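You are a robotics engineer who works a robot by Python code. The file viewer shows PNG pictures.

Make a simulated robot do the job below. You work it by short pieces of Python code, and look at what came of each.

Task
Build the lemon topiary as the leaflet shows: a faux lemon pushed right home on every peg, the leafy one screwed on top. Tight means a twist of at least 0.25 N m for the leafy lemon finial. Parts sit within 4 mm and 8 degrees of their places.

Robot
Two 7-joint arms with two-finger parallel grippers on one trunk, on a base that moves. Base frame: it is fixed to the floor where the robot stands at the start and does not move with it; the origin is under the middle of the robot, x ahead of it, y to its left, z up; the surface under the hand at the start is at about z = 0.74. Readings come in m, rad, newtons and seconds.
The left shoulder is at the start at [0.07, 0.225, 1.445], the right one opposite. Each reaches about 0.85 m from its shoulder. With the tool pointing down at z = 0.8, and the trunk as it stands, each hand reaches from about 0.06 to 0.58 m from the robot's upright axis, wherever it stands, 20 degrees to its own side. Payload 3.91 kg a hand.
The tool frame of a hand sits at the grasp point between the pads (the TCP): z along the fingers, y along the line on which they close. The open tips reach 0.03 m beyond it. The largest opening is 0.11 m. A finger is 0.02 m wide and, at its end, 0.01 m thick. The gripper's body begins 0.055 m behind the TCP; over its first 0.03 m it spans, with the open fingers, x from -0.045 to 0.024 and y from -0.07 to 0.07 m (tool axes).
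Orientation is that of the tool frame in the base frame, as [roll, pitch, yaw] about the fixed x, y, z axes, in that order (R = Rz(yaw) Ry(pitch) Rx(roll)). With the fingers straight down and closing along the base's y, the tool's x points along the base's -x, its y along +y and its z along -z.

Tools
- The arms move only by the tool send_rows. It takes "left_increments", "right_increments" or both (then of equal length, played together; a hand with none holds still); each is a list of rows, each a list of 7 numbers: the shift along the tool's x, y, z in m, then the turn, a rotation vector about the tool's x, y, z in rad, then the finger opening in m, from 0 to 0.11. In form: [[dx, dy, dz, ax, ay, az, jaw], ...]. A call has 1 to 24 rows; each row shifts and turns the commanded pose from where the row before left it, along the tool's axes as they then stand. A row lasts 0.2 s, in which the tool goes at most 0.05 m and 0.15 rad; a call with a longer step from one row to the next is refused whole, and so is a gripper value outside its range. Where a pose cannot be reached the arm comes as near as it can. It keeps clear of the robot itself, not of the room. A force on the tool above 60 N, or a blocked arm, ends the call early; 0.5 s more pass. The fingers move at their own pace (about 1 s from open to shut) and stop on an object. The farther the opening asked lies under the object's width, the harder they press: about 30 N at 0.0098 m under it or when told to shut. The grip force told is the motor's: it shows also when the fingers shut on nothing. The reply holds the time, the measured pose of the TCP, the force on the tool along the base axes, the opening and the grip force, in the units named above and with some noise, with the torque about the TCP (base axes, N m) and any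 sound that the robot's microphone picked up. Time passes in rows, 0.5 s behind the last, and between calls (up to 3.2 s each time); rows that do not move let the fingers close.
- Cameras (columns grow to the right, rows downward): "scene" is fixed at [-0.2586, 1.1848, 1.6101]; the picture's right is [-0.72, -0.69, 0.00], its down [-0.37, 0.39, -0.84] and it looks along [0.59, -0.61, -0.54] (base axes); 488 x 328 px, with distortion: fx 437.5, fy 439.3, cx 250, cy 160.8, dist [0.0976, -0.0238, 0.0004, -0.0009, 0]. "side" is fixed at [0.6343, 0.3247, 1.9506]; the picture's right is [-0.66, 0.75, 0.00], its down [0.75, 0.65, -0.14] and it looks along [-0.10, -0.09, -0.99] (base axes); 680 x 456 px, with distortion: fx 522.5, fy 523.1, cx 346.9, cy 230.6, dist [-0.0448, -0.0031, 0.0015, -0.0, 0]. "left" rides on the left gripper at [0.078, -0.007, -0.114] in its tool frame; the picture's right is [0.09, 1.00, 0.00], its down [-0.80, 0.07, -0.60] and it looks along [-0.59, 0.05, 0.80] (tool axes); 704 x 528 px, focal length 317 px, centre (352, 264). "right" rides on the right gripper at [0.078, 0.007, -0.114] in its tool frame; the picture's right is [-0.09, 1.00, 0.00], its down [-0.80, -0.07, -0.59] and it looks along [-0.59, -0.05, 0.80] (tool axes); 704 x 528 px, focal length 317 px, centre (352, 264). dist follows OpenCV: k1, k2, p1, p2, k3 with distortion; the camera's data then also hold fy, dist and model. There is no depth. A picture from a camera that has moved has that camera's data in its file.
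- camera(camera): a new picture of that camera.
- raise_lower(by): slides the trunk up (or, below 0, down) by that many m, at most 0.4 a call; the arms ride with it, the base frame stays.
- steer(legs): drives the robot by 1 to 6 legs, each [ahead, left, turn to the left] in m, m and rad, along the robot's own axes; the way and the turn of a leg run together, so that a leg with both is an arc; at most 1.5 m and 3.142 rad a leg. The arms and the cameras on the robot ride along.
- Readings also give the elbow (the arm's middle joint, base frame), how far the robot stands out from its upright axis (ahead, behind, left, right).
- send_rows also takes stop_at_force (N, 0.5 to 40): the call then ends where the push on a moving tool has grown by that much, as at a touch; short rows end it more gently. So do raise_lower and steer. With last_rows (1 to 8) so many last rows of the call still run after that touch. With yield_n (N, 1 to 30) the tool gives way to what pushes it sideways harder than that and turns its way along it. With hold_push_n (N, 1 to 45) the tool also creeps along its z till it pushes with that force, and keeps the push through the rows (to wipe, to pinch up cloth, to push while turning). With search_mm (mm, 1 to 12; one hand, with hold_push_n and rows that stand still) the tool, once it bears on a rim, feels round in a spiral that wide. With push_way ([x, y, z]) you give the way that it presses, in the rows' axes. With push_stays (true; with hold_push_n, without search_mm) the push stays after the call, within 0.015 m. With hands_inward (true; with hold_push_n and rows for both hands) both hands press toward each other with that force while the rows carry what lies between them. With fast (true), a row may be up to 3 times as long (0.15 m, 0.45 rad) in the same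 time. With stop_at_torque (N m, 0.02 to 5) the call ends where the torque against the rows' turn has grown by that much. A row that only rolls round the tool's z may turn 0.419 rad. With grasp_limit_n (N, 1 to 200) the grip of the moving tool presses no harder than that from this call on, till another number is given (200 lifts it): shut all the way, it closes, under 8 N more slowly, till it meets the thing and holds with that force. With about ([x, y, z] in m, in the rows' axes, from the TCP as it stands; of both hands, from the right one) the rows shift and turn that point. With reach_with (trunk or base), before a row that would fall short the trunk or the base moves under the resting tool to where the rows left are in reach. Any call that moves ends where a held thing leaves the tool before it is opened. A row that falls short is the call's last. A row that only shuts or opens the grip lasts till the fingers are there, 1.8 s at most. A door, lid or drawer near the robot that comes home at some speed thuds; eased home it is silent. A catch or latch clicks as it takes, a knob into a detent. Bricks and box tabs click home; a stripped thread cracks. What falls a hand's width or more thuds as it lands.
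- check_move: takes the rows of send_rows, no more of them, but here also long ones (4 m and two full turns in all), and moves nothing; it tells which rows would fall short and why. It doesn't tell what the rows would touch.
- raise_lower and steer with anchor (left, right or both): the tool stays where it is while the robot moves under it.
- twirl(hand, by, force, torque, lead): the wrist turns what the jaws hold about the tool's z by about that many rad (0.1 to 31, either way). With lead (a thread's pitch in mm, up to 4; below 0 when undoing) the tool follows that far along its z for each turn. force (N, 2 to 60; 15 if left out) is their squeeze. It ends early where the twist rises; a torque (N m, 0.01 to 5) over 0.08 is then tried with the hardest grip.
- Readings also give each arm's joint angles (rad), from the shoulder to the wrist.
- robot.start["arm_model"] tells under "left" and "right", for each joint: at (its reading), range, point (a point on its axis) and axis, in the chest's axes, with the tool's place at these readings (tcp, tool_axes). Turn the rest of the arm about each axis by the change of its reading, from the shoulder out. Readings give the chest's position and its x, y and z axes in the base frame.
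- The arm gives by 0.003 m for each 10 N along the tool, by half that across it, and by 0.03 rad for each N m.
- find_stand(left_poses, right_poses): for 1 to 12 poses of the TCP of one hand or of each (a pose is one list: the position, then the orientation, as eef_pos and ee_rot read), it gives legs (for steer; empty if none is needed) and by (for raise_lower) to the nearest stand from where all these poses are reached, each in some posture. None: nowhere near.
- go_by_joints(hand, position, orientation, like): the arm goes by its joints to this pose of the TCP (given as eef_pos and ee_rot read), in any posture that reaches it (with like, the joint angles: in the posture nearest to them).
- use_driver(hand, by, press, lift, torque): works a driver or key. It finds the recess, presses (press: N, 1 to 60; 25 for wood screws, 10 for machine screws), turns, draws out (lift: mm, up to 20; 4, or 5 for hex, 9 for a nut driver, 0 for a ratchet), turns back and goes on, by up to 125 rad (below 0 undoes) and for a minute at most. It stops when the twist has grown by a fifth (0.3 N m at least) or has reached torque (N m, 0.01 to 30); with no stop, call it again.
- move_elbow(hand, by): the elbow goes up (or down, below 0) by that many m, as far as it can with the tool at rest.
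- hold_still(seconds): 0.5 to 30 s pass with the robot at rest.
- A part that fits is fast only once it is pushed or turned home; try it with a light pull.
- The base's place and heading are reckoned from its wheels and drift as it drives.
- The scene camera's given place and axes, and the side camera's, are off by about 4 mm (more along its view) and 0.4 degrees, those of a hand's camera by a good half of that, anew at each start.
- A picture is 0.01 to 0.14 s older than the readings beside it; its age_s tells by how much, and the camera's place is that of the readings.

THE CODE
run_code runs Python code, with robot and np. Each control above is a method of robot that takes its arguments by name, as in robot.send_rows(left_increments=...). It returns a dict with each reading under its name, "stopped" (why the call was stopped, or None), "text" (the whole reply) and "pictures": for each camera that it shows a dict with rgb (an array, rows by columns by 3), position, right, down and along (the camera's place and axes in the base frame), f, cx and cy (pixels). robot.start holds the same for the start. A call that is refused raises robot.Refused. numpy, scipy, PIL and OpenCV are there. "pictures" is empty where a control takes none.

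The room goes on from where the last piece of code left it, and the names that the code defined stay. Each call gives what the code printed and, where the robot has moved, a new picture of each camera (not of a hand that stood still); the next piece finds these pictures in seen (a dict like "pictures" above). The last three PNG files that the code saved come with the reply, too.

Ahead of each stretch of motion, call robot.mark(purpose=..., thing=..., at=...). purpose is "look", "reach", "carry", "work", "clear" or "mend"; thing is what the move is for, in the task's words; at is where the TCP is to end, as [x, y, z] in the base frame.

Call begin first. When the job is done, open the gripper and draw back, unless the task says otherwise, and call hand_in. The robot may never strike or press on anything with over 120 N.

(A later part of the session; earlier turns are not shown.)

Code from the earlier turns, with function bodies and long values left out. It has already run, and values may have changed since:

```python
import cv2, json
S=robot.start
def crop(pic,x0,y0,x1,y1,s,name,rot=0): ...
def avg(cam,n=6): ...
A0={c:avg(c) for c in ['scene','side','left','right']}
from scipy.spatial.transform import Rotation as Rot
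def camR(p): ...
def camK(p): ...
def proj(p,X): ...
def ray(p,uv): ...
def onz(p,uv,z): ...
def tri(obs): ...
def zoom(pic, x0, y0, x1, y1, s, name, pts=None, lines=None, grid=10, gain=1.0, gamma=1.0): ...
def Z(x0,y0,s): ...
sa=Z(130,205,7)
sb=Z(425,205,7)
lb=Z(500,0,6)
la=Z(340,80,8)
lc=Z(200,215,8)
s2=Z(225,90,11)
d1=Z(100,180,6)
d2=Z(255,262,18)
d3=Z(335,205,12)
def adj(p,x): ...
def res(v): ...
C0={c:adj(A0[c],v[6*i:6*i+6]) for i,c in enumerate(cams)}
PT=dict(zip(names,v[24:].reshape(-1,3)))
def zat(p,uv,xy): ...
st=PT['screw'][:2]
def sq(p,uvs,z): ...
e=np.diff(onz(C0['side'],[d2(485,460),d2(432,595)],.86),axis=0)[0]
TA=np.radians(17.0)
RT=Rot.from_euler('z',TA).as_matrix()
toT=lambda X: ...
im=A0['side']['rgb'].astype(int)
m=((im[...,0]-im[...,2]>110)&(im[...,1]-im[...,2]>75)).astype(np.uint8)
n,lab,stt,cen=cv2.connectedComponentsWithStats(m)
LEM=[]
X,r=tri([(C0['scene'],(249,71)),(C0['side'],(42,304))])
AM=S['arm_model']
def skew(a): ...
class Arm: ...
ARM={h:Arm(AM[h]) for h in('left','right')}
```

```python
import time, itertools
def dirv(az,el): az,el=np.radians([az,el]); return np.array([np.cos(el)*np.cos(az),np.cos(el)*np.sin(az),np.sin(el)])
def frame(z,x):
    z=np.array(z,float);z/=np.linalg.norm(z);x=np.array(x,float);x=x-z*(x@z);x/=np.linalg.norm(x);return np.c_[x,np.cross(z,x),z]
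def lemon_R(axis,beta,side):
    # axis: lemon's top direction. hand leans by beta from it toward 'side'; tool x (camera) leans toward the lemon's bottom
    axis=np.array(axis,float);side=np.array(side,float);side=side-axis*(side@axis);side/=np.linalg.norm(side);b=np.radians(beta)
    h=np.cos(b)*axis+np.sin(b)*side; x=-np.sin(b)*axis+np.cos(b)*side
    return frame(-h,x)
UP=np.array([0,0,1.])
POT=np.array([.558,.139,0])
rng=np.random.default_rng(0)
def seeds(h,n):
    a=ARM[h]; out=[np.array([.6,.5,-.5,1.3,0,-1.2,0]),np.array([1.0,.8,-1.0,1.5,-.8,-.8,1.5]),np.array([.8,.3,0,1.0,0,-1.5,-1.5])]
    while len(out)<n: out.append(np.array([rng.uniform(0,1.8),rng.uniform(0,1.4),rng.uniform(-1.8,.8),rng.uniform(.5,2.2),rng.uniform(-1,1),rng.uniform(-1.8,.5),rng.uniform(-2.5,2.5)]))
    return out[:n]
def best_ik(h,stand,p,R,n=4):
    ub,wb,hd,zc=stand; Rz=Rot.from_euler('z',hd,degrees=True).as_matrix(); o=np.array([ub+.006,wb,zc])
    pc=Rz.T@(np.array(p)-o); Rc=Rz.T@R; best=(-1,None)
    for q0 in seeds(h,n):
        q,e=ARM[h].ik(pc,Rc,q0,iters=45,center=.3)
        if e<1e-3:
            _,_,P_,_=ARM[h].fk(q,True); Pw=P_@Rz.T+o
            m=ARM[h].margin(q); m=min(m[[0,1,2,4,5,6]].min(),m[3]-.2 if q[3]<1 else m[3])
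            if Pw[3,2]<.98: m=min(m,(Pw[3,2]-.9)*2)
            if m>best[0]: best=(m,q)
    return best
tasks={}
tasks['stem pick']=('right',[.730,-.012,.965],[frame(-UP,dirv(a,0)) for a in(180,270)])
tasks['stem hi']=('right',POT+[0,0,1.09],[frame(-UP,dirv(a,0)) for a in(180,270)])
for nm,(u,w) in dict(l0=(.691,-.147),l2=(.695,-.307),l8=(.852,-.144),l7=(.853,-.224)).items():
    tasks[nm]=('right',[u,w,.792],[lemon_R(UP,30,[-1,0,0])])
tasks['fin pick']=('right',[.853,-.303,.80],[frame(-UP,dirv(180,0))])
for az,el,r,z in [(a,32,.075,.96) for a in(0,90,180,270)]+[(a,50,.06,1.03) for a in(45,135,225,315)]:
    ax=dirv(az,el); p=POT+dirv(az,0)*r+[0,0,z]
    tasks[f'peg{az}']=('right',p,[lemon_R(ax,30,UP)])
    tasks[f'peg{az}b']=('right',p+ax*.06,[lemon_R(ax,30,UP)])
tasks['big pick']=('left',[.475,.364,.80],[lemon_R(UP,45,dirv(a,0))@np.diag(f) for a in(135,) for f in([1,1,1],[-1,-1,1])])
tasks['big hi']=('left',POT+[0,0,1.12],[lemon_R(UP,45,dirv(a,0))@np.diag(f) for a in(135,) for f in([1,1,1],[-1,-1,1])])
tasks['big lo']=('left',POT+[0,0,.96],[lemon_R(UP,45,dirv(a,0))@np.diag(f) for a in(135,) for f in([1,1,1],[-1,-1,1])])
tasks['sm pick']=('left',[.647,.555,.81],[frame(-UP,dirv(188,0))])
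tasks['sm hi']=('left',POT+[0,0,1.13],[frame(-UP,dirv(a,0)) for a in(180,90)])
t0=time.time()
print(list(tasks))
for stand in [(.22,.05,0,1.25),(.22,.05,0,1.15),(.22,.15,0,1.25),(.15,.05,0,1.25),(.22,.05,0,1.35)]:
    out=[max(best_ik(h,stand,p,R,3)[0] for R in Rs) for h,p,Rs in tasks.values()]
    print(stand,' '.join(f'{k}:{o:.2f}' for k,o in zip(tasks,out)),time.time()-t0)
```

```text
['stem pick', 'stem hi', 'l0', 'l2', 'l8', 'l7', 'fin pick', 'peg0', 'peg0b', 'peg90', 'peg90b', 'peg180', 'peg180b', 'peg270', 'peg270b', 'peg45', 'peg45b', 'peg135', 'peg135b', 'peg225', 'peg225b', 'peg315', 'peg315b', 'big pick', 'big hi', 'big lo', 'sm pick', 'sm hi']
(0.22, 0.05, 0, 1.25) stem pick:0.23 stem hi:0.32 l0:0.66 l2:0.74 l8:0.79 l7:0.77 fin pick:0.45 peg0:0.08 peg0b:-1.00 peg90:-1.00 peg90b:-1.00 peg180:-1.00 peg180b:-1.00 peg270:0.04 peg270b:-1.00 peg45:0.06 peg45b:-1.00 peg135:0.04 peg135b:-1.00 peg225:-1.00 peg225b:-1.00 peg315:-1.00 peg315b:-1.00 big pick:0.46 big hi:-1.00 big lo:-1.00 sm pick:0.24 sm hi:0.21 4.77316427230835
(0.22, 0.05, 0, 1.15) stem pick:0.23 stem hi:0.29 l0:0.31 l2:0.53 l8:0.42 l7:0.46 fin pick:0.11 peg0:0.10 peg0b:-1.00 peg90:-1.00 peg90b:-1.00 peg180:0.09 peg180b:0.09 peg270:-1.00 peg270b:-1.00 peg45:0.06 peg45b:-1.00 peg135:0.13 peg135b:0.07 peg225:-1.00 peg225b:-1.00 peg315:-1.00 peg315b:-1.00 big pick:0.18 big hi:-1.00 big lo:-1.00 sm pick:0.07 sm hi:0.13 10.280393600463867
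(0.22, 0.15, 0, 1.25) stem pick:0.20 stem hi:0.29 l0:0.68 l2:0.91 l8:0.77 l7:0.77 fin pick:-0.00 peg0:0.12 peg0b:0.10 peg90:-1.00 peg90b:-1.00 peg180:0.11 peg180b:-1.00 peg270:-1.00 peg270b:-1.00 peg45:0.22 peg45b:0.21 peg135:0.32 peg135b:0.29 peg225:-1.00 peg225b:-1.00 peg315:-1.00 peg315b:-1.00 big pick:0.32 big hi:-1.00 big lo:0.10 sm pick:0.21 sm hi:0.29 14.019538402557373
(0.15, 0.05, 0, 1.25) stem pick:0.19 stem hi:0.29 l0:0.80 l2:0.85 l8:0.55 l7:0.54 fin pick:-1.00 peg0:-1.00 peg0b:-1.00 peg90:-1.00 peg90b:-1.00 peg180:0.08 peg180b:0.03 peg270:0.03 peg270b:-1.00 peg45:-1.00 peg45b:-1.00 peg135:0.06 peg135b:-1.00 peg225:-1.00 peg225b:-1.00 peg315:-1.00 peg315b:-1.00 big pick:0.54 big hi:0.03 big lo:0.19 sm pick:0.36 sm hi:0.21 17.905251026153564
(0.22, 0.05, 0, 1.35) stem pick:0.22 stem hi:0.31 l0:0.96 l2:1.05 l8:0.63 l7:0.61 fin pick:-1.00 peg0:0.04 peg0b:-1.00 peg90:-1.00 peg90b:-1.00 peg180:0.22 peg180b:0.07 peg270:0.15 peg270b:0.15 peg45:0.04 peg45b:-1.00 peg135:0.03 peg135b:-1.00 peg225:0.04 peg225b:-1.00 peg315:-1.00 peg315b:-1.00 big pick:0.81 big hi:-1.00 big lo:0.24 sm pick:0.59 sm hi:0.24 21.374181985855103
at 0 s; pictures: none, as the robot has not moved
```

```python
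def rotax(a,t):
    t=np.asarray(t)[...,None,None];K=skew(np.array(a,float));return np.eye(3)+np.sin(t)*K+(1-np.cos(t))*(K@K)
Q7=np.linspace(-2.98,2.98,61); Q6=np.linspace(-2.0,2.0,41)
R7i=rotax([0,0,1],-Q7); R6i=rotax([0,-1,0],-Q6)
G76=R7i[:,None]@R6i[None]          # hand -> link5
TOOL0=np.diag([-1.,1,-1])
LU=np.hypot(.02,.30);LF=np.hypot(.02,.285);aU=np.arctan2(.02,.30);aF=np.arctan2(.02,.285)
def all_ik(h,p,R,marg=0.0):
    sg=1 if h=='left' else -1
    Sh=np.array([.064,.2238 if sg>0 else -.2262,.0005]); Rh=R@TOOL0
    W6=p-.1905*R[:,2]
    def ev(R5):
        W5=W6+.075*R5[...,2]; a5=R5[...,0]; d=W5-Sh; L=np.linalg.norm(d,axis=-1)
        c=(L*L+LF*LF-LU*LU)/(2*L*LF); ok=np.abs(c)<1; g=np.arccos(np.clip(c,-1,1))-aF
        # in forearm axes the shoulder->wrist line is (-sin(g+..),0,-cos)
        g=np.arccos(np.clip(c,-1,1))+aF
        return (d*a5).sum(-1)/L+np.sin(g),ok,d,L,g,a5
    f,ok,_,_,_,_=ev(Rh@G76)
    out=[]
    i,j=np.nonzero((f[:,:-1]*f[:,1:]<0)&ok[:,:-1]&ok[:,1:]); q7=Q7[i]; q6=Q6[j]+(Q6[1]-Q6[0])*f[i,j]/(f[i,j]-f[i,j+1])
    i,j=np.nonzero((f[:-1]*f[1:]<0)&ok[:-1]&ok[1:]); q7=np.r_[q7,Q7[i]+(Q7[1]-Q7[0])*f[i,j]/(f[i,j]-f[i+1,j])]; q6=np.r_[q6,Q6[j]]
    if len(q6)==0: return np.zeros((0,7)),np.zeros((0,4,3))
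    R5=Rh@rotax([0,0,1],-q7)@rotax([0,-1,0],-q6)
    f,ok,d,L,g,a5=ev(R5)
    zf=-(d-(d*a5).sum(1)[:,None]*a5); zf/=np.linalg.norm(zf,axis=1)[:,None]; yf=np.cross(zf,a5)
    R4=np.stack([a5,yf,zf],-1)
    q5=sg*np.arctan2((R5[...,1]*zf).sum(1),(R5[...,1]*yf).sum(1))
    q4=np.pi-np.arccos(np.clip((LU*LU+LF*LF-L*L)/(2*LU*LF),-1,1))+aU+aF
    R3=R4@rotax([0,-1,0],-q4)
    e=Rot.from_matrix(R3).as_euler('YXZ')
    sol=[]
    for e in (e,np.c_[e[:,0]+np.pi,np.pi-e[:,1],e[:,2]+np.pi]):
        e=(e+np.pi)%(2*np.pi)-np.pi
        sol.append(np.c_[-e[:,0],sg*e[:,1],e[:,2],q4,q5,q6,q7])
    q=np.concatenate(sol); W5=Sh+d; E=Sh+R3@np.array([.02,0,-.30])
    pts=np.stack([np.broadcast_to(Sh,E.shape),E,W5,np.broadcast_to(W6,E.shape)],1); pts=np.concatenate([pts,pts])
    a=ARM[h]; k=((q>a.lo+marg)&(q<a.hi-marg)).all(1)
    return q[k],pts[k]
for h in ARM:
    q0=np.array(S[h+'_joint angles']); p,R=ARM[h].fk(q0)
    t0=time.time();q,pts=all_ik(h,p,R);print(h,len(q),time.time()-t0)
    print(q[np.argmin(np.abs(q-q0).sum(1))],q0)
    print(max(np.linalg.norm(ARM[h].fk(x)[0]-p) for x in q))
```

```text
left 14 0.005854606628417969
[ 1.3174  0.8532 -1.55    1.7504 -1.4278 -0.2     2.4517] [ 1.257  0.852 -1.477  1.742 -1.461 -0.229  2.438]
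0.0031036978093330744
right 39 0.003262042999267578
[ 0.3275 -0.1089 -0.0354  1.4565 -0.5092 -1.8042 -0.4967] [ 0.326 -0.112  0.045  1.452 -0.541 -1.805  0.52 ]
0.8719415367654405
at 0 s; pictures: none, as the robot has not moved
```

```python
_all_ik=all_ik
def all_ik(h,p,R,marg=0.0):
    q,pts=_all_ik(h,p,R,marg)
    if h=='right': q=q*np.array([1,1,-1,1,1,1,-1])
    return q,pts
for h in ARM:
    q0=np.array(S[h+'_joint angles']); p,R=ARM[h].fk(q0); q,pts=all_ik(h,p,R)
    print(max(np.linalg.norm(ARM[h].fk(x)[0]-p) for x in q))
# ---- room model in table axes
def sd_box(X,lo,hi):
    d=np.maximum(np.array(lo)-X,X-np.array(hi)); return np.linalg.norm(np.maximum(d,0),axis=-1)+np.minimum(d.max(-1),0)
def sd_cap(X,a,b,r):
    a=np.array(a,float);b=np.array(b,float);t=np.clip(((X-a)@(b-a))/((b-a)@(b-a)+1e-12),0,1);return np.linalg.norm(X-a-t[...,None]*(b-a),axis=-1)-r
def sd_cyl(X,c,r,z0,z1):
    d=np.stack([np.hypot(X[...,0]-c[0],X[...,1]-c[1])-r,np.maximum(z0-X[...,2],X[...,2]-z1)],-1);return np.linalg.norm(np.maximum(d,0),axis=-1)+np.minimum(d.max(-1),0)
_lR=frame([.152,0,.252],[0,1,0])
def sd_room(X):
    return np.minimum.reduce([sd_box(X,[.345,-.36,.6],[.94,1.5,.744]),.95-X[...,0],sd_box(X,[.32,-1.5,0],[.95,-.40,.92]),
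        sd_box((X-[.687,.05,.746])@_lR,[0,-.006,0],[.425,.006,.297]),sd_cyl(X,POT,.074,.74,.85),sd_cyl(X,[.730,-.012],.042,.74,.80)])
def sd_tree(X,stage):
    d=[sd_cyl(X,POT,.014,.84,1.045)]
    if stage>=1: d+=[sd_cyl(X,POT,.10,.90,.916),sd_cyl(X,POT,.06,.90,.95),sd_cyl(X,POT,.025,.9,.965)]
    if stage>=2: d+=[sd_cyl(X,POT,.10,.90,.985)]
    if stage>=3: d+=[sd_cyl(X,POT,.085,.90,1.055)]
    return np.minimum.reduce(d)
g=[[x,y,z] for x in(-.045,-.01,.024) for y in(-.07,-.035,0,.035,.07) for z in(-.055,-.085)]+[[x,y,z] for x in(-.045,0,.03) for y in(-.05,0,.05) for z in(-.11,-.135)]
g+=[[.078+dx,y,-.114+dz] for dx,dz in((-.014,-.008),(.014,.010),(.032,-.014),(.004,-.034)) for y in(-.025,.025)]+[[.05,0,-.135]]
HB=np.array(g)
def arm_spheres(pts):
    Sh,E,W5,W6=[pts[:,i] for i in range(4)]
    C=[Sh+(E-Sh)*t for t in(.6,.8,1)]+[E+(W5-E)*t for t in(.2,.4,.6,.8,1)]+[W6]
    return np.stack(C,1),np.array([.055,.055,.065,.05,.05,.05,.05,.06,.045])
def stand_T(st):
    ub,wb,hd,zc=st; Rz=Rot.from_euler('z',hd,degrees=True).as_matrix(); return Rz,np.array([ub,wb,zc])+Rz@[.006,0,0]
def sd_self(Xc): return np.minimum(sd_box(Xc,[-.15,-.14,-.2],[.13,.14,.2]),sd_box(Xc,[-.15,-.09,-1.3],[.0,.09,.3]))
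def score_pose(h,st,p,R,stage,handtree=True):
    Rz,o=stand_T(st); pc=Rz.T@(np.array(p)-o); Rc=Rz.T@R
    H=p+HB@R.T; hc=min(sd_room(H).min(),sd_self((H-o)@Rz).min()-.02)
    if stage is not None and handtree: hc=min(hc,sd_tree(H,stage).min())
    if hc<.008: return np.zeros(0),np.zeros((0,7))
    q,pts=all_ik(h,pc,Rc)
    if len(q)==0: return np.zeros(0),q
    C,r=arm_spheres(pts); Cw=C@Rz.T+o
    cl=np.minimum((sd_room(Cw)-r).min(1),(sd_self(C)-r).min(1))
    if stage is not None: cl=np.minimum(cl,(sd_tree(Cw,stage)-r).min(1))
    a=ARM[h]; m=np.minimum(q-a.lo,a.hi-q); m[:,3]=np.minimum(m[:,3],q[:,3]-.3)
    return np.minimum(m.min(1),cl*10),q
FL=np.diag([-1.,-1,1])
def peg_opts(az,el):
    ax=dirv(az,el); up=UP-ax*ax[2]; up/=np.linalg.norm(up); lat=np.cross(up,ax)
    for beta in(0,15,30,45):
        for phi in(0,-20,20,-40,40,-60,60,-90,90):
            for fl in(0,1):
                R=lemon_R(ax,beta,up*np.cos(np.radians(phi))+lat*np.sin(np.radians(phi)))
                yield (beta,phi,fl),(R@FL if fl else R)
PEGS=[(a,32,.075,.955,1) for a in(0,90,180,270)]+[(a,50,.06,1.025,2) for a in(45,135,225,315)]
def peg_table(h,st,pg):
    az,el,r,z,stage=pg; ax=dirv(az,el); p=POT+dirv(az,0)*r+[0,0,z]; out={}
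    for k,R in peg_opts(az,el):
        s,q=score_pose(h,st,p,R,stage)
        if len(s)==0 or s.max()<.05: continue
        s2_,q2=score_pose(h,st,p+ax*.06,R,stage)
        if len(s2_)==0: continue
        D=np.abs(q[:,None]-q2[None]).max(-1); M=np.minimum(s[:,None],s2_[None]); M[D>.6]=-1
        i,j=np.unravel_index(M.argmax(),M.shape)
        if M[i,j]>.05: out[k]=(M[i,j],q[i])
    return out
t0=time.time()
for st in [(.22,.05,0,1.25),(.22,.15,0,1.3),(.22,.25,0,1.3),(.22,.15,0,1.4)]:
    print(st)
    for pg in PEGS:
        T=peg_table('right',st,pg); b=sorted(T,key=lambda k:-T[k][0])[:5]
        print('  ',pg[0],len(T),[(k,round(T[k][0],2)) for k in b])
print(time.time()-t0)
```

```text
0.0031036978093330744
0.0033759670983682607
(0.22, 0.05, 0, 1.25)
   0 24 [((45, -60, 1), np.float64(0.66)), ((45, -60, 0), np.float64(0.65)), ((45, -40, 1), np.float64(0.57)), ((45, -40, 0), np.float64(0.49)), ((45, -20, 1), np.float64(0.42))]
   90 0 []
   180 0 []
   270 64 [((30, 90, 0), np.float64(0.61)), ((45, 90, 0), np.float64(0.6)), ((45, 90, 1), np.float64(0.58)), ((45, 60, 0), np.float64(0.53)), ((30, 60, 1), np.float64(0.52))]
   45 10 [((45, -40, 1), np.float64(0.32)), ((45, -40, 0), np.float64(0.32)), ((45, -20, 1), np.float64(0.29)), ((45, -20, 0), np.float64(0.29)), ((45, -60, 1), np.float64(0.27))]
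   135 4 [((45, 20, 1), np.float64(0.25)), ((45, 20, 0), np.float64(0.25)), ((45, 0, 0), np.float64(0.19)), ((45, 0, 1), np.float64(0.19))]
   225 15 [((45, 0, 0), np.float64(0.34)), ((45, 20, 0), np.float64(0.31)), ((45, 40, 0), np.float64(0.27)), ((45, 60, 0), np.float64(0.21)), ((30, 0, 0), np.float64(0.16))]
   315 70 [((0, 60, 1), np.float64(0.61)), ((0, 20, 1), np.float64(0.61)), ((0, -20, 1), np.float64(0.61)), ((0, -60, 1), np.float64(0.61)), ((0, 40, 0), np.float64(0.61))]
(0.22, 0.15, 0, 1.3)
   0 22 [((45, -60, 0), np.float64(0.62)), ((45, -60, 1), np.float64(0.59)), ((45, -40, 1), np.float64(0.53)), ((45, -40, 0), np.float64(0.53)), ((45, -20, 1), np.float64(0.48))]
   90 0 []
   180 0 []
   270 66 [((30, 90, 0), np.float64(0.55)), ((15, 90, 0), np.float64(0.55)), ((15, 90, 1), np.float64(0.54)), ((30, 90, 1), np.float64(0.52)), ((30, 60, 0), np.float64(0.49))]
   45 22 [((45, -20, 0), np.float64(0.55)), ((45, -40, 0), np.float64(0.51)), ((45, -40, 1), np.float64(0.5)), ((45, -60, 1), np.float64(0.49)), ((45, -60, 0), np.float64(0.49))]
   135 10 [((45, 0, 1), np.float64(0.38)), ((45, 0, 0), np.float64(0.38)), ((45, -20, 1), np.float64(0.32)), ((45, -20, 0), np.float64(0.3)), ((45, 20, 0), np.float64(0.24))]
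   225 11 [((45, 40, 0), np.float64(0.13)), ((45, 40, 1), np.float64(0.12)), ((45, 20, 1), np.float64(0.12)), ((45, 60, 0), np.float64(0.12)), ((45, 20, 0), np.float64(0.11))]
   315 64 [((15, -90, 1), np.float64(0.54)), ((15, -90, 0), np.float64(0.53)), ((15, -60, 1), np.float64(0.5)), ((0, 60, 1), np.float64(0.48)), ((0, 20, 1), np.float64(0.48))]
(0.22, 0.25, 0, 1.3)
   0 24 [((45, -60, 0), np.float64(0.53)), ((45, -60, 1), np.float64(0.51)), ((45, -40, 1), np.float64(0.45)), ((45, -40, 0), np.float64(0.45)), ((45, -20, 1), np.float64(0.4))]
   90 8 [((45, 0, 0), np.float64(0.27)), ((45, 0, 1), np.float64(0.27)), ((45, -20, 0), np.float64(0.26)), ((45, -20, 1), np.float64(0.24)), ((45, 20, 0), np.float64(0.18))]
   180 0 []
   270 70 [((15, 90, 0), np.float64(0.55)), ((0, 40, 1), np.float64(0.52)), ((0, 0, 1), np.float64(0.52)), ((0, -40, 1), np.float64(0.52)), ((0, 60, 0), np.float64(0.52))]
   45 37 [((45, -20, 1), np.float64(0.45)), ((45, -40, 0), np.float64(0.45)), ((45, -20, 0), np.float64(0.43)), ((45, -40, 1), np.float64(0.42)), ((45, -60, 1), np.float64(0.4))]
   135 12 [((45, -40, 0), np.float64(0.36)), ((45, -40, 1), np.float64(0.35)), ((45, -20, 0), np.float64(0.31)), ((45, -20, 1), np.float64(0.29)), ((30, -40, 0), np.float64(0.26))]
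   225 6 [((45, 90, 0), np.float64(0.16)), ((45, 60, 1), np.float64(0.14)), ((45, 60, 0), np.float64(0.14)), ((45, 90, 1), np.float64(0.12)), ((45, 40, 1), np.float64(0.1))]
   315 65 [((15, -90, 0), np.float64(0.44)), ((30, -90, 0), np.float64(0.43)), ((30, -90, 1), np.float64(0.41)), ((15, -60, 1), np.float64(0.4)), ((15, -60, 0), np.float64(0.36))]
(0.22, 0.15, 0, 1.4)
   0 21 [((45, -60, 0), np.float64(0.63)), ((45, -40, 1), np.float64(0.59)), ((45, -60, 1), np.float64(0.58)), ((45, -40, 0), np.float64(0.54)), ((45, -20, 1), np.float64(0.5))]
   90 4 [((45, 40, 0), np.float64(0.1)), ((45, 40, 1), np.float64(0.1)), ((45, 20, 1), np.float64(0.06)), ((45, 20, 0), np.float64(0.06))]
   180 8 [((45, 90, 1), np.float64(0.4)), ((45, 90, 0), np.float64(0.4)), ((45, 60, 1), np.float64(0.23)), ((45, 60, 0), np.float64(0.22)), ((30, 60, 0), np.float64(0.09))]
   270 72 [((15, 90, 0), np.float64(0.79)), ((15, 60, 0), np.float64(0.71)), ((15, 60, 1), np.float64(0.7)), ((15, 90, 1), np.float64(0.7)), ((0, 60, 1), np.float64(0.65))]
   45 22 [((45, -40, 0), np.float64(0.54)), ((45, -40, 1), np.float64(0.49)), ((45, -20, 1), np.float64(0.49)), ((45, -20, 0), np.float64(0.49)), ((45, -60, 0), np.float64(0.46))]
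   135 15 [((45, 0, 0), np.float64(0.36)), ((45, 0, 1), np.float64(0.36)), ((45, 20, 1), np.float64(0.35)), ((45, 20, 0), np.float64(0.35)), ((45, -20, 0), np.float64(0.25))]
   225 21 [((45, 90, 0), np.float64(0.32)), ((45, 90, 1), np.float64(0.31)), ((45, 60, 0), np.float64(0.29)), ((45, 60, 1), np.float64(0.28)), ((45, 40, 0), np.float64(0.27))]
   315 70 [((15, -90, 0), np.float64(0.66)), ((15, -90, 1), np.float64(0.64)), ((30, -90, 1), np.float64(0.59)), ((30, -90, 0), np.float64(0.58)), ((15, -60, 1), np.float64(0.57))]
15.404836893081665
at 0 s; pictures: none, as the robot has not moved
```

```python
import os
print(os.cpu_count())
def peg_opts(az,el):
    ax=dirv(az,el); up=UP-ax*ax[2]; up/=np.linalg.norm(up); lat=np.cross(up,ax)
    for beta in(30,45):
        for phi in(0,-30,30,-60,60,-90,90):
            R=lemon_R(ax,beta,up*np.cos(np.radians(phi))+lat*np.sin(np.radians(phi)))
            yield (beta,phi,0),R
t0=time.time()
for ub,wb,hd in [(.2,.0,0),(.15,.0,0),(.15,.15,0),(.15,.1,25),(.15,0,25),(.2,.25,0),(.15,.25,0),(.2,.3,-20),(.2,.15,-20),(.2,.25,20)]:
  for zc in(1.3,1.44):
    st=(ub,wb,hd,zc); row=[]
    for h in('right','left'):
        for pg in PEGS:
            T=peg_table(h,st,pg); row.append(max([v[0] for v in T.values()]+[0]))
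    print(st,np.round(row[:8],2),np.round(row[8:],2))
print(time.time()-t0)
```

```text
2
(0.2, 0.0, 0, 1.3) [0.43 0.   0.   0.76 0.1  0.1  0.47 0.61] [0.47 0.37 0.   0.32 0.44 0.27 0.28 0.42]
(0.2, 0.0, 0, 1.44) [0.22 0.   0.57 0.7  0.   0.14 0.58 0.83] [0.5  0.75 0.54 0.29 0.74 0.54 0.32 0.47]
(0.15, 0.0, 0, 1.3) [0.29 0.   0.32 0.69 0.   0.17 0.54 0.75] [0.4  0.5  0.11 0.33 0.58 0.43 0.32 0.43]
(0.15, 0.0, 0, 1.44) [0.   0.   0.65 0.78 0.   0.34 0.69 0.89] [0.45 0.86 0.56 0.32 0.89 0.67 0.37 0.47]
(0.15, 0.15, 0, 1.3) [0.51 0.   0.24 0.52 0.47 0.42 0.37 0.64] [0.53 0.57 0.28 0.   0.65 0.38 0.38 0.44]
(0.15, 0.15, 0, 1.44) [0.4  0.   0.58 0.75 0.45 0.48 0.59 0.81] [0.36 0.74 0.6  0.   0.82 0.6  0.48 0.4 ]
(0.15, 0.1, 25, 1.3) [0.62 0.31 0.14 0.64 0.43 0.35 0.07 0.36] [0.   0.65 0.31 0.   0.82 0.68 0.33 0.  ]
(0.15, 0.1, 25, 1.44) [0.71 0.31 0.48 0.78 0.54 0.39 0.37 0.61] [0.   0.94 0.7  0.   0.75 0.72 0.43 0.  ]
(0.15, 0, 25, 1.3) [0.67 0.   0.31 0.64 0.51 0.46 0.31 0.43] [0.   0.75 0.28 0.13 0.82 0.63 0.39 0.21]
(0.15, 0, 25, 1.44) [0.67 0.05 0.52 0.84 0.52 0.48 0.43 0.66] [0.   1.05 0.71 0.14 0.79 0.69 0.56 0.19]
(0.2, 0.25, 0, 1.3) [0.46 0.26 0.   0.36 0.42 0.37 0.21 0.49] [0.52 0.68 0.   0.   0.58 0.4  0.18 0.22]
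(0.2, 0.25, 0, 1.44) [0.53 0.25 0.51 0.71 0.45 0.36 0.52 0.75] [0.31 0.7  0.56 0.   0.8  0.54 0.21 0.16]
(0.15, 0.25, 0, 1.3) [0.43 0.25 0.13 0.51 0.4  0.33 0.39 0.64] [0.37 0.7  0.38 0.   0.74 0.55 0.24 0.1 ]
(0.15, 0.25, 0, 1.44) [0.44 0.3  0.55 0.82 0.44 0.43 0.64 0.86] [0.   0.74 0.66 0.   0.86 0.68 0.46 0.  ]
(0.2, 0.3, -20, 1.3) [0.39 0.09 0.16 0.58 0.43 0.37 0.54 0.71] [0.7  0.71 0.14 0.   0.42 0.33 0.32 0.56]
(0.2, 0.3, -20, 1.44) [0.22 0.35 0.6  0.96 0.4  0.43 0.62 0.82] [0.75 0.82 0.59 0.   0.6  0.44 0.4  0.53]
(0.2, 0.15, -20, 1.3) [0.19 0.   0.   0.57 0.07 0.15 0.48 0.69] [0.63 0.47 0.   0.3  0.24 0.   0.42 0.44]
(0.2, 0.15, -20, 1.44) [0.   0.   0.61 0.81 0.   0.32 0.67 0.89] [0.72 0.79 0.41 0.28 0.52 0.29 0.4  0.53]
(0.2, 0.25, 20, 1.3) [0.46 0.29 0.   0.53 0.3  0.24 0.09 0.29] [0.   0.51 0.   0.   0.72 0.49 0.   0.  ]
(0.2, 0.25, 20, 1.44) [0.66 0.3  0.52 0.59 0.44 0.31 0.37 0.41] [0.   0.81 0.59 0.   0.65 0.64 0.   0.  ]
32.93581295013428
at 0 s; pictures: none, as the robot has not moved
```

```python
LT=[toT(x)[:2] for x in LEM]; LT[6]=np.array([.8545,-.3030])
def sc(h,st,p,R,stage=None,ht=True):
    s,q=score_pose(h,st,np.array(p,float),R,stage,ht); return s.max() if len(s) else 0
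def evalstand(st):
    pk=[]
    for i,(u,w) in enumerate(LT):
        if i==6: continue
        pk.append(max(sc('right',st,[u,w,.79],lemon_R(UP,b,dirv(a,0)),2) for b in(45,) for a in(180,135,225)))
    pg=[max([v[0] for v in peg_table('right',st,p).values()]+[0]) for p in PEGS]
    return np.array(pk),np.array(pg)
t0=time.time(); RES={}
for ub in(.17,.22,.27):
  for wb in(.08,.15,.22):
    for hd in(10,20,30):
      for zc in(1.38,1.44):
        st=(ub,wb,hd,zc); pk,pg=evalstand(st); RES[st]=(pk,pg)
for st in sorted(RES,key=lambda s:-min(RES[s][0].min(),RES[s][1].min()))[:14]: print(st,np.round(RES[st][0],2),np.round(RES[st][1],2))
print(time.time()-t0)
```

```text
(0.22, 0.22, 10, 1.38) [0.86 1.01 1.08 0.57 0.75 0.88 0.32 0.55] [0.54 0.29 0.31 0.5  0.43 0.33 0.23 0.45]
(0.27, 0.22, 30, 1.44) [0.66 0.72 0.69 0.46 0.7  0.73 0.42 0.55] [0.75 0.33 0.35 0.62 0.51 0.22 0.25 0.34]
(0.17, 0.15, 20, 1.38) [0.92 1.02 1.06 0.62 0.76 0.89 0.36 0.55] [0.61 0.29 0.32 0.67 0.48 0.35 0.22 0.48]
(0.22, 0.08, 30, 1.44) [0.85 0.94 0.83 0.66 0.77 0.85 0.48 0.6 ] [0.8  0.29 0.26 0.78 0.55 0.4  0.21 0.37]
(0.17, 0.22, 30, 1.38) [0.74 0.77 0.88 0.47 0.72 0.82 0.28 0.51] [0.63 0.3  0.28 0.76 0.38 0.21 0.25 0.42]
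(0.22, 0.22, 30, 1.38) [0.64 0.72 0.73 0.68 0.81 0.94 0.6  0.73] [0.62 0.29 0.27 0.55 0.41 0.21 0.18 0.3 ]
(0.17, 0.08, 20, 1.38) [1.01 0.99 1.06 0.74 0.88 0.94 0.53 0.62] [0.68 0.17 0.26 0.74 0.5  0.44 0.2  0.47]
(0.22, 0.22, 20, 1.38) [0.82 0.91 0.92 0.66 0.85 0.94 0.5  0.67] [0.64 0.31 0.32 0.51 0.39 0.26 0.17 0.34]
(0.22, 0.15, 10, 1.38) [0.99 1.05 1.06 0.73 0.86 0.96 0.52 0.66] [0.64 0.15 0.33 0.6  0.51 0.34 0.17 0.43]
(0.17, 0.15, 30, 1.38) [0.72 0.88 0.9  0.69 0.84 0.94 0.47 0.66] [0.67 0.29 0.31 0.78 0.4  0.29 0.15 0.37]
(0.22, 0.08, 20, 1.44) [0.84 0.89 0.95 0.59 0.72 0.79 0.37 0.48] [0.77 0.15 0.29 0.85 0.52 0.42 0.26 0.46]
(0.27, 0.15, 20, 1.44) [0.84 0.94 0.86 0.65 0.78 0.86 0.47 0.64] [0.77 0.31 0.16 0.76 0.56 0.33 0.15 0.35]
(0.27, 0.08, 30, 1.44) [0.82 0.92 0.87 0.81 0.88 0.91 0.68 0.78] [0.8  0.32 0.23 0.78 0.55 0.41 0.14 0.34]
(0.27, 0.22, 20, 1.44) [0.69 0.86 0.84 0.45 0.67 0.77 0.32 0.5 ] [0.72 0.29 0.36 0.67 0.53 0.28 0.14 0.34]
53.1662871837616
at 0 s; pictures: none, as the robot has not moved
```

```python
for base in [(.20,.17,18),(.19,.15,20),(.18,.17,22),(.21,.19,15)]:
    print(base)
    for zc in(1.15,1.2,1.25,1.3,1.35,1.39,1.44):
        st=base+(zc,); o={}
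        o['fin']=max(sc('right',st,[*LT[6],.797],frame(-UP,dirv(a,0))) for a in(180,135,225))
        o['fin_top']=max(sc('right',st,POT+[0,0,1.09],frame(-UP,dirv(a,0)),3,False) for a in(180,135,225))
        o['stem']=[round(min(sc('right',st,[.73,-.012,.96],frame(-UP,dirv(a+3,0))),sc('right',st,[.73,-.012,1.08],frame(-UP,dirv(a+3,0))),sc('right',st,POT+[0,0,1.08],frame(-UP,dirv(a,0))),sc('right',st,POT+[0,0,1.0],frame(-UP,dirv(a,0)))),2) for a in(180,270)]
        o['bigpick']=[round(sc('left',st,[.475,.364,.80],lemon_R(UP,45,dirv(a,0))@FL),2) for a in(45,90,135,180)]
        o['bigplace']=[round(min(sc('left',st,POT+[0,0,z],lemon_R(UP,45,dirv(a,0))@FL) for z in(.96,1.12)),2) for a in(45,90,135)]
        o['sm']=[round(sc('left',st,[.647,.555,.81],frame(-UP,dirv(188,0))),2),round(min(sc('left',st,POT+[0,0,z],frame(-UP,dirv(180,0))) for z in(1.03,1.12)),2)]
        print('  ',zc,{k:np.round(v,2).tolist() for k,v in o.items()})
```

```text
(0.2, 0.17, 18)
   1.15 {'fin': 0.36, 'fin_top': 0.14, 'stem': [0.09, 0.09], 'bigpick': [0.07, 0.42, 0.19, 0.09], 'bigplace': [0.46, 0.54, 0.3], 'sm': [0.31, 0.01]}
   1.2 {'fin': 0.44, 'fin_top': 0.18, 'stem': [0.13, 0.13], 'bigpick': [0.05, 0.42, 0.31, 0.23], 'bigplace': [0.43, 0.54, 0.3], 'sm': [0.37, -0.07]}
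   1.25 {'fin': 0.27, 'fin_top': 0.15, 'stem': [0.13, 0.13], 'bigpick': [0.13, 0.32, 0.42, 0.39], 'bigplace': [0.39, 0.53, 0.27], 'sm': [0.43, 0.02]}
   1.3 {'fin': 0, 'fin_top': 0.15, 'stem': [0.14, 0.14], 'bigpick': [0.22, 0.32, 0.59, 0.57], 'bigplace': [0.34, 0.54, 0.29], 'sm': [0.5, 0.04]}
   1.35 {'fin': 0, 'fin_top': 0.17, 'stem': [0.12, 0.18], 'bigpick': [0.29, 0.32, 0.62, 0.69], 'bigplace': [0.29, 0.56, 0.33], 'sm': [0.59, 0.02]}
   1.39 {'fin': 0, 'fin_top': 0.22, 'stem': [0.12, 0.22], 'bigpick': [0.32, 0.32, 0.62, 0.72], 'bigplace': [0.23, 0.61, 0.38], 'sm': [0.51, 0.06]}
   1.44 {'fin': 0, 'fin_top': 0.3, 'stem': [0.12, 0.29], 'bigpick': [0.16, 0.34, 0.62, 0.78], 'bigplace': [0.16, 0.62, 0.44], 'sm': [0.24, 0.02]}
(0.19, 0.15, 20)
   1.15 {'fin': 0.35, 'fin_top': 0.23, 'stem': [0.09, 0.09], 'bigpick': [0.05, 0.44, 0.25, 0.09], 'bigplace': [0.43, 0.57, 0.32], 'sm': [0.36, 0.02]}
   1.2 {'fin': 0.44, 'fin_top': 0.22, 'stem': [0.16, 0.15], 'bigpick': [0.12, 0.42, 0.35, 0.24], 'bigplace': [0.4, 0.57, 0.32], 'sm': [0.37, 0.02]}
   1.25 {'fin': 0.32, 'fin_top': 0.19, 'stem': [0.18, 0.18], 'bigpick': [0.17, 0.34, 0.48, 0.4], 'bigplace': [0.36, 0.56, 0.31], 'sm': [0.45, 0.02]}
   1.3 {'fin': 0, 'fin_top': 0.19, 'stem': [0.19, 0.19], 'bigpick': [0.26, 0.32, 0.62, 0.57], 'bigplace': [0.32, 0.57, 0.31], 'sm': [0.51, 0.02]}
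   1.35 {'fin': 0, 'fin_top': 0.2, 'stem': [0.12, 0.2], 'bigpick': [0.32, 0.32, 0.62, 0.72], 'bigplace': [0.26, 0.61, 0.36], 'sm': [0.53, 0.03]}
   1.39 {'fin': 0, 'fin_top': 0.25, 'stem': [0.14, 0.23], 'bigpick': [0.32, 0.32, 0.62, 0.8], 'bigplace': [0.21, 0.64, 0.4], 'sm': [0.4, 0.02]}
   1.44 {'fin': 0, 'fin_top': 0.33, 'stem': [0.12, 0.3], 'bigpick': [0.12, 0.33, 0.62, 0.82], 'bigplace': [0.12, 0.62, 0.47], 'sm': [0.0, 0.07]}
(0.18, 0.17, 22)
   1.15 {'fin': 0.38, 'fin_top': 0.1, 'stem': [0.07, 0.14], 'bigpick': [0.09, 0.52, 0.27, 0.13], 'bigplace': [0.31, 0.67, 0.41], 'sm': [0.34, -0.08]}
   1.2 {'fin': 0.38, 'fin_top': 0.18, 'stem': [0.13, 0.13], 'bigpick': [0.1, 0.42, 0.39, 0.28], 'bigplace': [0.28, 0.67, 0.41], 'sm': [0.38, 0.02]}
   1.25 {'fin': 0.11, 'fin_top': 0.15, 'stem': [0.13, 0.13], 'bigpick': [0.17, 0.42, 0.5, 0.44], 'bigplace': [0.24, 0.65, 0.4], 'sm': [0.43, 0.05]}
   1.3 {'fin': 0, 'fin_top': 0.15, 'stem': [0.12, 0.14], 'bigpick': [0.22, 0.32, 0.62, 0.61], 'bigplace': [0.19, 0.65, 0.41], 'sm': [0.49, 0.04]}
   1.35 {'fin': 0, 'fin_top': 0.17, 'stem': [0.12, 0.18], 'bigpick': [0.32, 0.32, 0.62, 0.72], 'bigplace': [0.13, 0.62, 0.44], 'sm': [0.47, 0.04]}
   1.39 {'fin': 0, 'fin_top': 0.22, 'stem': [0.12, 0.22], 'bigpick': [0.25, 0.32, 0.62, 0.78], 'bigplace': [0.07, 0.59, 0.49], 'sm': [0.32, 0.06]}
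   1.44 {'fin': 0, 'fin_top': 0.29, 'stem': [0.1, 0.24], 'bigpick': [0.06, 0.34, 0.62, 0.82], 'bigplace': [0.0, 0.52, 0.55], 'sm': [0.0, 0.07]}
(0.21, 0.19, 15)
   1.15 {'fin': 0.37, 'fin_top': 0.2, 'stem': [0.11, 0.12], 'bigpick': [0.12, 0.37, 0.13, -0.07], 'bigplace': [0.51, 0.49, 0.27], 'sm': [0.35, -0.09]}
   1.2 {'fin': 0.42, 'fin_top': 0.16, 'stem': [0.1, 0.11], 'bigpick': [0.06, 0.42, 0.24, 0.19], 'bigplace': [0.48, 0.48, 0.27], 'sm': [0.41, 0.01]}
   1.25 {'fin': 0.18, 'fin_top': 0.12, 'stem': [0.11, 0.12], 'bigpick': [0.08, 0.33, 0.38, 0.38], 'bigplace': [0.44, 0.46, 0.26], 'sm': [0.4, 0.02]}
   1.3 {'fin': 0, 'fin_top': 0.12, 'stem': [0.11, 0.12], 'bigpick': [0.17, 0.32, 0.54, 0.52], 'bigplace': [0.4, 0.47, 0.28], 'sm': [0.49, 0.07]}
   1.35 {'fin': 0, 'fin_top': 0.13, 'stem': [0.12, 0.15], 'bigpick': [0.26, 0.32, 0.58, 0.6], 'bigplace': [0.33, 0.52, 0.31], 'sm': [0.57, 0.02]}
   1.39 {'fin': 0, 'fin_top': 0.19, 'stem': [0.13, 0.2], 'bigpick': [0.33, 0.32, 0.62, 0.64], 'bigplace': [0.29, 0.57, 0.36], 'sm': [0.62, 0.02]}
   1.44 {'fin': 0, 'fin_top': 0.26, 'stem': [0.12, 0.28], 'bigpick': [0.29, 0.34, 0.62, 0.72], 'bigplace': [0.22, 0.62, 0.41], 'sm': [0.44, 0.02]}
at 0 s; pictures: none, as the robot has not moved
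```

```python
LAST=dict(S)
def eul(e): return Rot.from_euler('xyz',e).as_matrix()
def toE(R): return Rot.from_matrix(R).as_euler('xyz')
def pose(h,r=None):
    r=r or LAST; return np.array(r[h+'_eef_pos']),eul(r[h+'_ee_rot'])
def rv(R): return Rot.from_matrix(R).as_rotvec()
def ex(v): return Rot.from_rotvec(v).as_matrix()
def dense_path(W,blend=.04,n=400):
    # W: list of (p,R,jaw); rounded corners
    L=[max(np.linalg.norm(b[0]-a[0]),np.linalg.norm(rv(a[1].T@b[1]))/3.,1e-4) for a,b in zip(W,W[1:])]
    s=np.r_[0,np.cumsum(L)]
    def lin(x):
        i=min(max(np.searchsorted(s,x,side='right')-1,0),len(L)-1);t=(x-s[i])/L[i];a,b=W[i],W[i+1]
        return a[0]+(b[0]-a[0])*t,a[1]@ex(t*rv(a[1].T@b[1])),a[2]+(b[2]-a[2])*t
    def mix(a,b,t): return a[0]+(b[0]-a[0])*t,a[1]@ex(t*rv(a[1].T@b[1])),a[2]+(b[2]-a[2])*t
    out=[]
    for x in np.linspace(0,s[-1],n):
        r=None
        for i in range(1,len(W)-1):
            bl=W[i][3] if len(W[i])>3 else blend
            b=min(bl,L[i-1]*.5,L[i]*.5)
            if b>0 and abs(x-s[i])<b:
                t=(x-s[i]+b)/(2*b); r=mix(mix(lin(s[i]-b),W[i],t),mix(W[i],lin(s[i]+b),t),t)
        out.append(r or lin(x))
    return out
def timed(D,v=.045,w=.135,n=None,ease=True):
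    c=np.r_[0,np.cumsum([max(np.linalg.norm(b[0]-a[0])/v,np.linalg.norm(rv(a[1].T@b[1]))/w,1e-9) for a,b in zip(D,D[1:])])]
    def prof(n):
        k=np.arange(n); sp=np.minimum(1,np.minimum((k+1)/2.2,(n-k)/2.6)) if ease else np.ones(n); return sp
    if n is None:
        n=1
        while prof(n).sum()<c[-1]: n+=1
    sp=prof(n); tt=np.cumsum(sp)/sp.sum()*c[-1]; out=[]
    for t in tt:
        i=min(np.searchsorted(c,t,side='right')-1,len(D)-2);f=(t-c[i])/(c[i+1]-c[i]);a,b=D[i],D[i+1]
        out.append((a[0]+(b[0]-a[0])*f,a[1]@ex(f*rv(a[1].T@b[1])),a[2]+(b[2]-a[2])*f))
    return out
def to_rows(start,Ps):
    rows=[];p,R=start[:2]
    for q in Ps:
        rows.append([*(R.T@(q[0]-p)),*rv(R.T@q[1]),float(np.clip(q[2],0,.11))]); p,R=q[0],q[1]
    return [[float(x) for x in r] for r in rows]
def plan(W,**k):
    Ps=timed(dense_path(W,k.pop('blend',.04)),**k); return to_rows(W[0],Ps),Ps
ST=(.19,.16,20,1.446)
def virt(p,R,st=ST):   # table-frame pose -> pose in today's base frame as if the robot stood at st
    Rz,o=stand_T(st); return Rz.T@(np.array(p)-o)+np.array(S['chest position']),Rz.T@R
for beta in(0,15,25):
    Rp=lemon_R(UP,beta,dirv(183,0)); Rq=lemon_R(UP,beta,dirv(270,0))
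    W=[(*pose('right'),.11),(*virt([.70,-.012,1.09],Rp),.06),(*virt([.73,-.012,.96],Rp),.06,0),(*virt([.73,-.012,1.07],Rp),.06),(*virt(POT+[0,0,1.08],Rq),.06),(*virt(POT+[0,0,1.0],Rq),.06)]
    rows=to_rows(W[0],W[1:])
    r=robot.check_move(right_increments=rows); print(beta,r)
```

```text
0 {'stopped': None, 'text': "right hand would fall short: row 1, 2, 3, 4, 5 (row 1: the arm would meet the robot's body; short by 0.191 m and 0.279 rad; another posture of the arm reaches the last pose; with reach_with the robot looks for a place from which the rows are in reach)", 'right hand would fall short': "row 1, 2, 3, 4, 5 (row 1: the arm would meet the robot's body; short by 0.191 m and 0.279 rad; another posture of the arm reaches the last pose; with reach_with the robot looks for a place from which the rows are in reach)", 'pictures': {}}
15 {'stopped': None, 'text': "right hand would fall short: row 1, 4, 5 (row 1: the arm would meet the robot's body; short by 0.149 m and 0.279 rad; another posture of the arm reaches the last pose; with reach_with the robot looks for a place from which the rows are in reach)", 'right hand would fall short': "row 1, 4, 5 (row 1: the arm would meet the robot's body; short by 0.149 m and 0.279 rad; another posture of the arm reaches the last pose; with reach_with the robot looks for a place from which the rows are in reach)", 'pictures': {}}
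25 {'stopped': None, 'text': "right hand would fall short: row 4, 5 (row 4: the arm would meet the robot's body; short by 0.207 m and 1.361 rad; another posture of the arm reaches the last pose; with reach_with the robot looks for a place from which the rows are in reach)", 'right hand would fall short': "row 4, 5 (row 4: the arm would meet the robot's body; short by 0.207 m and 1.361 rad; another posture of the arm reaches the last pose; with reach_with the robot looks for a place from which the rows are in reach)", 'pictures': {}}
at 0 s; pictures: scene, side
```

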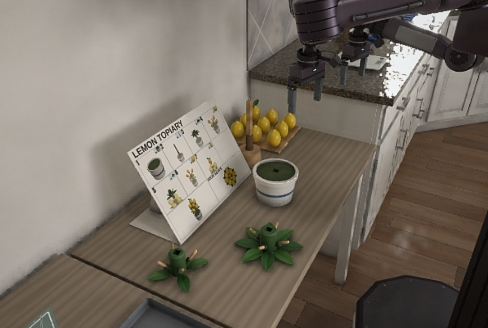

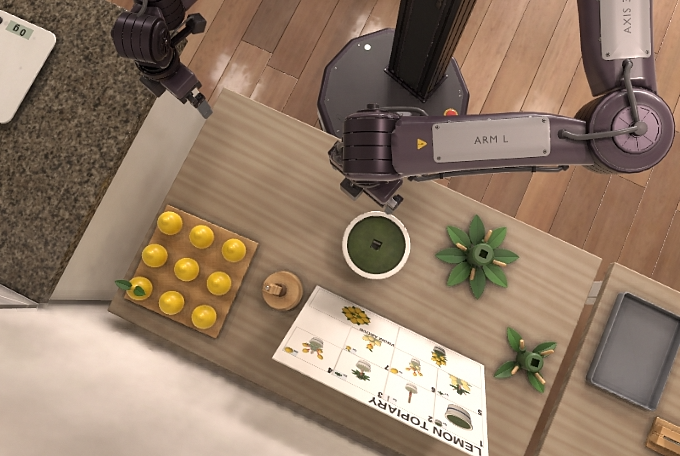

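```python
def show(h,st,p,R,stage=None,k=7):
    s,q=score_pose(h,st,np.array(p,float),R,stage)
    if len(s)==0: print('   none');return
    Rz,o=stand_T(st)
    el=np.array([ARM[h].fk(x,True)[2][3] for x in q]); i=np.argsort(el[:,2]); i=i[np.linspace(0,len(i)-1,min(k,len(i))).astype(int)]
    for j in i: print('   %.2f'%s[j],np.round(q[j],2),'elbow',np.round(el[j],2))
for beta in(0,15,30):
    Rp=lemon_R(UP,beta,dirv(183,0))
    print('beta',beta,'pick');show('right',ST,[.73,-.012,.95],Rp,k=5)
    print(' hi');show('right',ST,[.73,-.012,1.06],Rp,k=5)
    for a in(180,270):
        print(' pot hi',a);show('right',ST,POT+[0,0,1.06],lemon_R(UP,beta,dirv(a,0)),k=5)
```

```text
beta 0 pick
   0.38 [ 0.05  0.02  0.31  1.55 -0.01 -1.61 -0.  ] elbow [ 0.1  -0.24 -0.3 ]
   0.40 [ 0.12  0.04  0.14  1.47  0.85 -1.61 -0.7 ] elbow [ 0.12 -0.24 -0.29]
   0.07 [ 0.22  0.11  0.49  1.33 -1.39 -1.58  1.19] elbow [ 0.15 -0.27 -0.29]
   0.33 [ 0.88  0.98 -1.35  1.4  -1.14 -0.3   2.19] elbow [ 0.21 -0.46 -0.11]
   0.00 [ 1.63 -0.13  2.56  1.51  0.59  0.11 -2.68] elbow [ 0.36 -0.2   0.  ]
 hi
   0.10 [ 0.1   0.03  0.31  1.8  -0.02 -1.91 -0.  ] elbow [ 0.11 -0.24 -0.3 ]
   0.06 [ 0.09  0.24  0.05  1.77  0.66 -1.95 -0.4 ] elbow [ 0.11 -0.3  -0.29]
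   0.11 [ 1.15  1.11 -1.42  1.65 -1.36 -0.2   2.37] elbow [ 0.2  -0.49 -0.06]
   0.08 [ 1.92  0.95 -2.48  1.73 -0.92  0.1   2.59] elbow [ 0.24 -0.46  0.05]
   0.00 [-1.    2.57  0.12  1.79 -0.42  0.27  2.88] elbow [ 0.29 -0.39  0.12]
 pot hi 180
   0.11 [-0.27  0.12 -0.31  2.19  0.08 -1.9   0.6 ] elbow [ 0.   -0.25 -0.29]
   0.11 [-0.29  0.03 -0.23  2.19 -0.12 -1.9   0.7 ] elbow [-0.   -0.23 -0.29]
   -0.03 [-0.3  -0.18 -0.06  2.17 -0.57 -1.93  0.89] elbow [-0.   -0.17 -0.29]
   0.01 [ 0.03  0.48 -0.77  2.14  1.02 -2.    0.2 ] elbow [ 0.09 -0.35 -0.27]
   0.11 [ 1.91  0.47 -2.45  2.16 -0.8  -0.1  -2.86] elbow [ 0.33 -0.35  0.08]
 pot hi 270
   0.11 [-0.28  0.07 -0.27  2.19 -0.02 -1.9  -0.92] elbow [ 0.   -0.24 -0.29]
   0.10 [-0.3  -0.05 -0.17  2.18 -0.3  -1.91 -0.79] elbow [-0.01 -0.21 -0.29]
   -0.22 [-0.29 -0.28  0.01  2.16 -0.76 -1.95 -0.6 ] elbow [ 0.   -0.14 -0.28]
   0.21 [ 1.46  0.74 -1.91  2.11 -1.25 -0.28  1.69] elbow [ 0.3  -0.41 -0.03]
   0.05 [ 1.96  0.41 -2.51  2.16 -0.73 -0.08  1.89] elbow [ 0.33 -0.34  0.09]
beta 15 pick
   0.29 [-0.1  -0.03  0.31  1.7  -0.02 -1.33 -0.  ] elbow [ 0.05 -0.22 -0.3 ]
   0.05 [-0.02 -0.17  0.33  1.67  0.53 -1.3  -0.6 ] elbow [ 0.08 -0.18 -0.3 ]
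   -0.31 [ 0.17 -0.35  0.52  1.62  0.94 -1.16 -1.19] elbow [ 0.13 -0.13 -0.28]
   0.51 [ 0.26  0.97 -0.65  1.61 -0.96 -0.7   1.91] elbow [ 0.13 -0.47 -0.17]
   0.04 [ 1.61  0.89 -2.53  1.68 -0.5  -0.29  2.58] elbow [ 0.26 -0.45 -0.01]
 hi
   0.30 [-0.06 -0.03  0.32  1.96 -0.02 -1.64 -0.  ] elbow [ 0.07 -0.22 -0.3 ]
   0.17 [ 0.02 -0.11  0.5   1.94 -0.62 -1.66  0.4 ] elbow [ 0.09 -0.2  -0.3 ]
   0.28 [ 0.02  0.23 -0.05  1.87  1.18 -1.72 -0.79] elbow [ 0.09 -0.29 -0.29]
   0.41 [ 1.31  1.25 -1.71  1.89 -1.05 -0.4   2.43] elbow [ 0.17 -0.5  -0.03]
   0.06 [-0.95  2.5   0.09  1.96 -0.37 -0.11  2.88] elbow [ 0.27 -0.4   0.12]
 pot hi 180
   0.25 [-0.34 -0.03 -0.1   2.23 -1.09 -1.76  1.49] elbow [-0.01 -0.21 -0.29]
   0.25 [-0.35  0.18 -0.24  2.26 -0.66 -1.7   1.29] elbow [-0.02 -0.27 -0.29]
   0.24 [-0.14  0.57 -0.73  2.27  0.53 -1.69  0.7 ] elbow [ 0.04 -0.38 -0.26]
   0.17 [ 0.29  0.7  -1.25  2.21  1.29 -1.8   0.35] elbow [ 0.14 -0.4  -0.23]
   0.04 [ 1.95  0.24 -2.52  2.25 -0.81 -0.39 -2.58] elbow [ 0.34 -0.29  0.1 ]
 pot hi 270
   0.15 [-0.24  0.19 -0.42  2.2   1.07 -1.85 -1.79] elbow [ 0.01 -0.27 -0.29]
   0.11 [-0.17  0.28 -0.51  2.18  1.27 -1.9  -1.86] elbow [ 0.03 -0.3  -0.29]
   -0.09 [-0.41 -0.18 -0.1   2.25  0.19 -1.76 -1.39] elbow [-0.03 -0.17 -0.28]
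   0.23 [ 0.78  1.02 -1.2   2.18 -1.24 -0.45  1.29] elbow [ 0.19 -0.47 -0.12]
   0.28 [ 1.72  0.9  -2.29  2.23 -0.75 -0.26  1.49] elbow [ 0.26 -0.45  0.02]
beta 30 pick
   0.21 [-0.24 -0.08  0.3   1.78 -0.02 -1.   -0.  ] elbow [ 0.01 -0.21 -0.3 ]
   -0.09 [-0.18 -0.25  0.41  1.78  0.1  -1.   -0.3 ] elbow [ 0.03 -0.16 -0.29]
   0.74 [-0.29  0.57 -0.07  1.77 -0.34 -0.92  0.99] elbow [ 0.01 -0.39 -0.25]
   0.74 [-0.03  1.01 -0.57  1.77 -0.4  -0.8   1.59] elbow [ 0.08 -0.47 -0.17]
   0.12 [ 1.47  1.02 -2.45  1.78 -0.26 -0.64  2.38] elbow [ 0.23 -0.47 -0.03]
 hi
   0.25 [-0.23 -0.06  0.32  2.07 -0.12 -1.31  0.1 ] elbow [ 0.02 -0.21 -0.3 ]
   0.01 [-0.16 -0.19  0.28  2.06  0.42 -1.3  -0.48] elbow [ 0.04 -0.18 -0.29]
   -0.30 [-0.   -0.37  0.35  2.03  0.88 -1.23 -1.09] elbow [ 0.08 -0.12 -0.28]
   0.50 [-0.12  1.01 -0.15  2.02 -0.96 -0.9   1.89] elbow [ 0.07 -0.48 -0.16]
   0.04 [-0.98  2.53  0.02  2.07 -0.22 -0.5   2.88] elbow [ 0.28 -0.4   0.12]
 pot hi 180
   0.11 [-0.13  0.44 -0.46  2.24 -1.35 -1.67  2.28] elbow [ 0.05 -0.35 -0.28]
   -0.65 [-0.59 -0.39 -0.52  2.25  1.26 -0.71 -0.89] elbow [-0.07 -0.1  -0.24]
   0.20 [ 0.29  0.9  -1.27  2.31  0.3  -1.56  1.39] elbow [ 0.13 -0.45 -0.19]
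   0.17 [ 0.78  0.78 -1.93  2.25  1.23 -1.64  0.89] elbow [ 0.22 -0.42 -0.16]
   0.02 [ 1.91 -0.08 -2.55  2.27 -1.01 -0.6  -2.14] elbow [ 0.35 -0.19  0.08]
 pot hi 270
   0.07 [-0.27 -0.05 -0.2   2.17  1.39 -1.93 -2.38] elbow [ 0.   -0.21 -0.29]
   -0.38 [-0.36 -0.35 -0.02  2.22  0.86 -1.81 -2.19] elbow [-0.02 -0.12 -0.27]
   0.31 [ 0.02  1.01 -0.45  2.2  -1.1  -0.4   0.86] elbow [ 0.09 -0.47 -0.17]
   0.29 [ 0.65  1.25 -1.22  2.23 -0.78 -0.29  0.99] elbow [ 0.14 -0.5  -0.09]
   0.06 [-1.09  2.47  0.18  2.25  0.06 -0.17  1.39] elbow [ 0.28 -0.41  0.09]
at 0 s; pictures: none, as the robot has not moved
```

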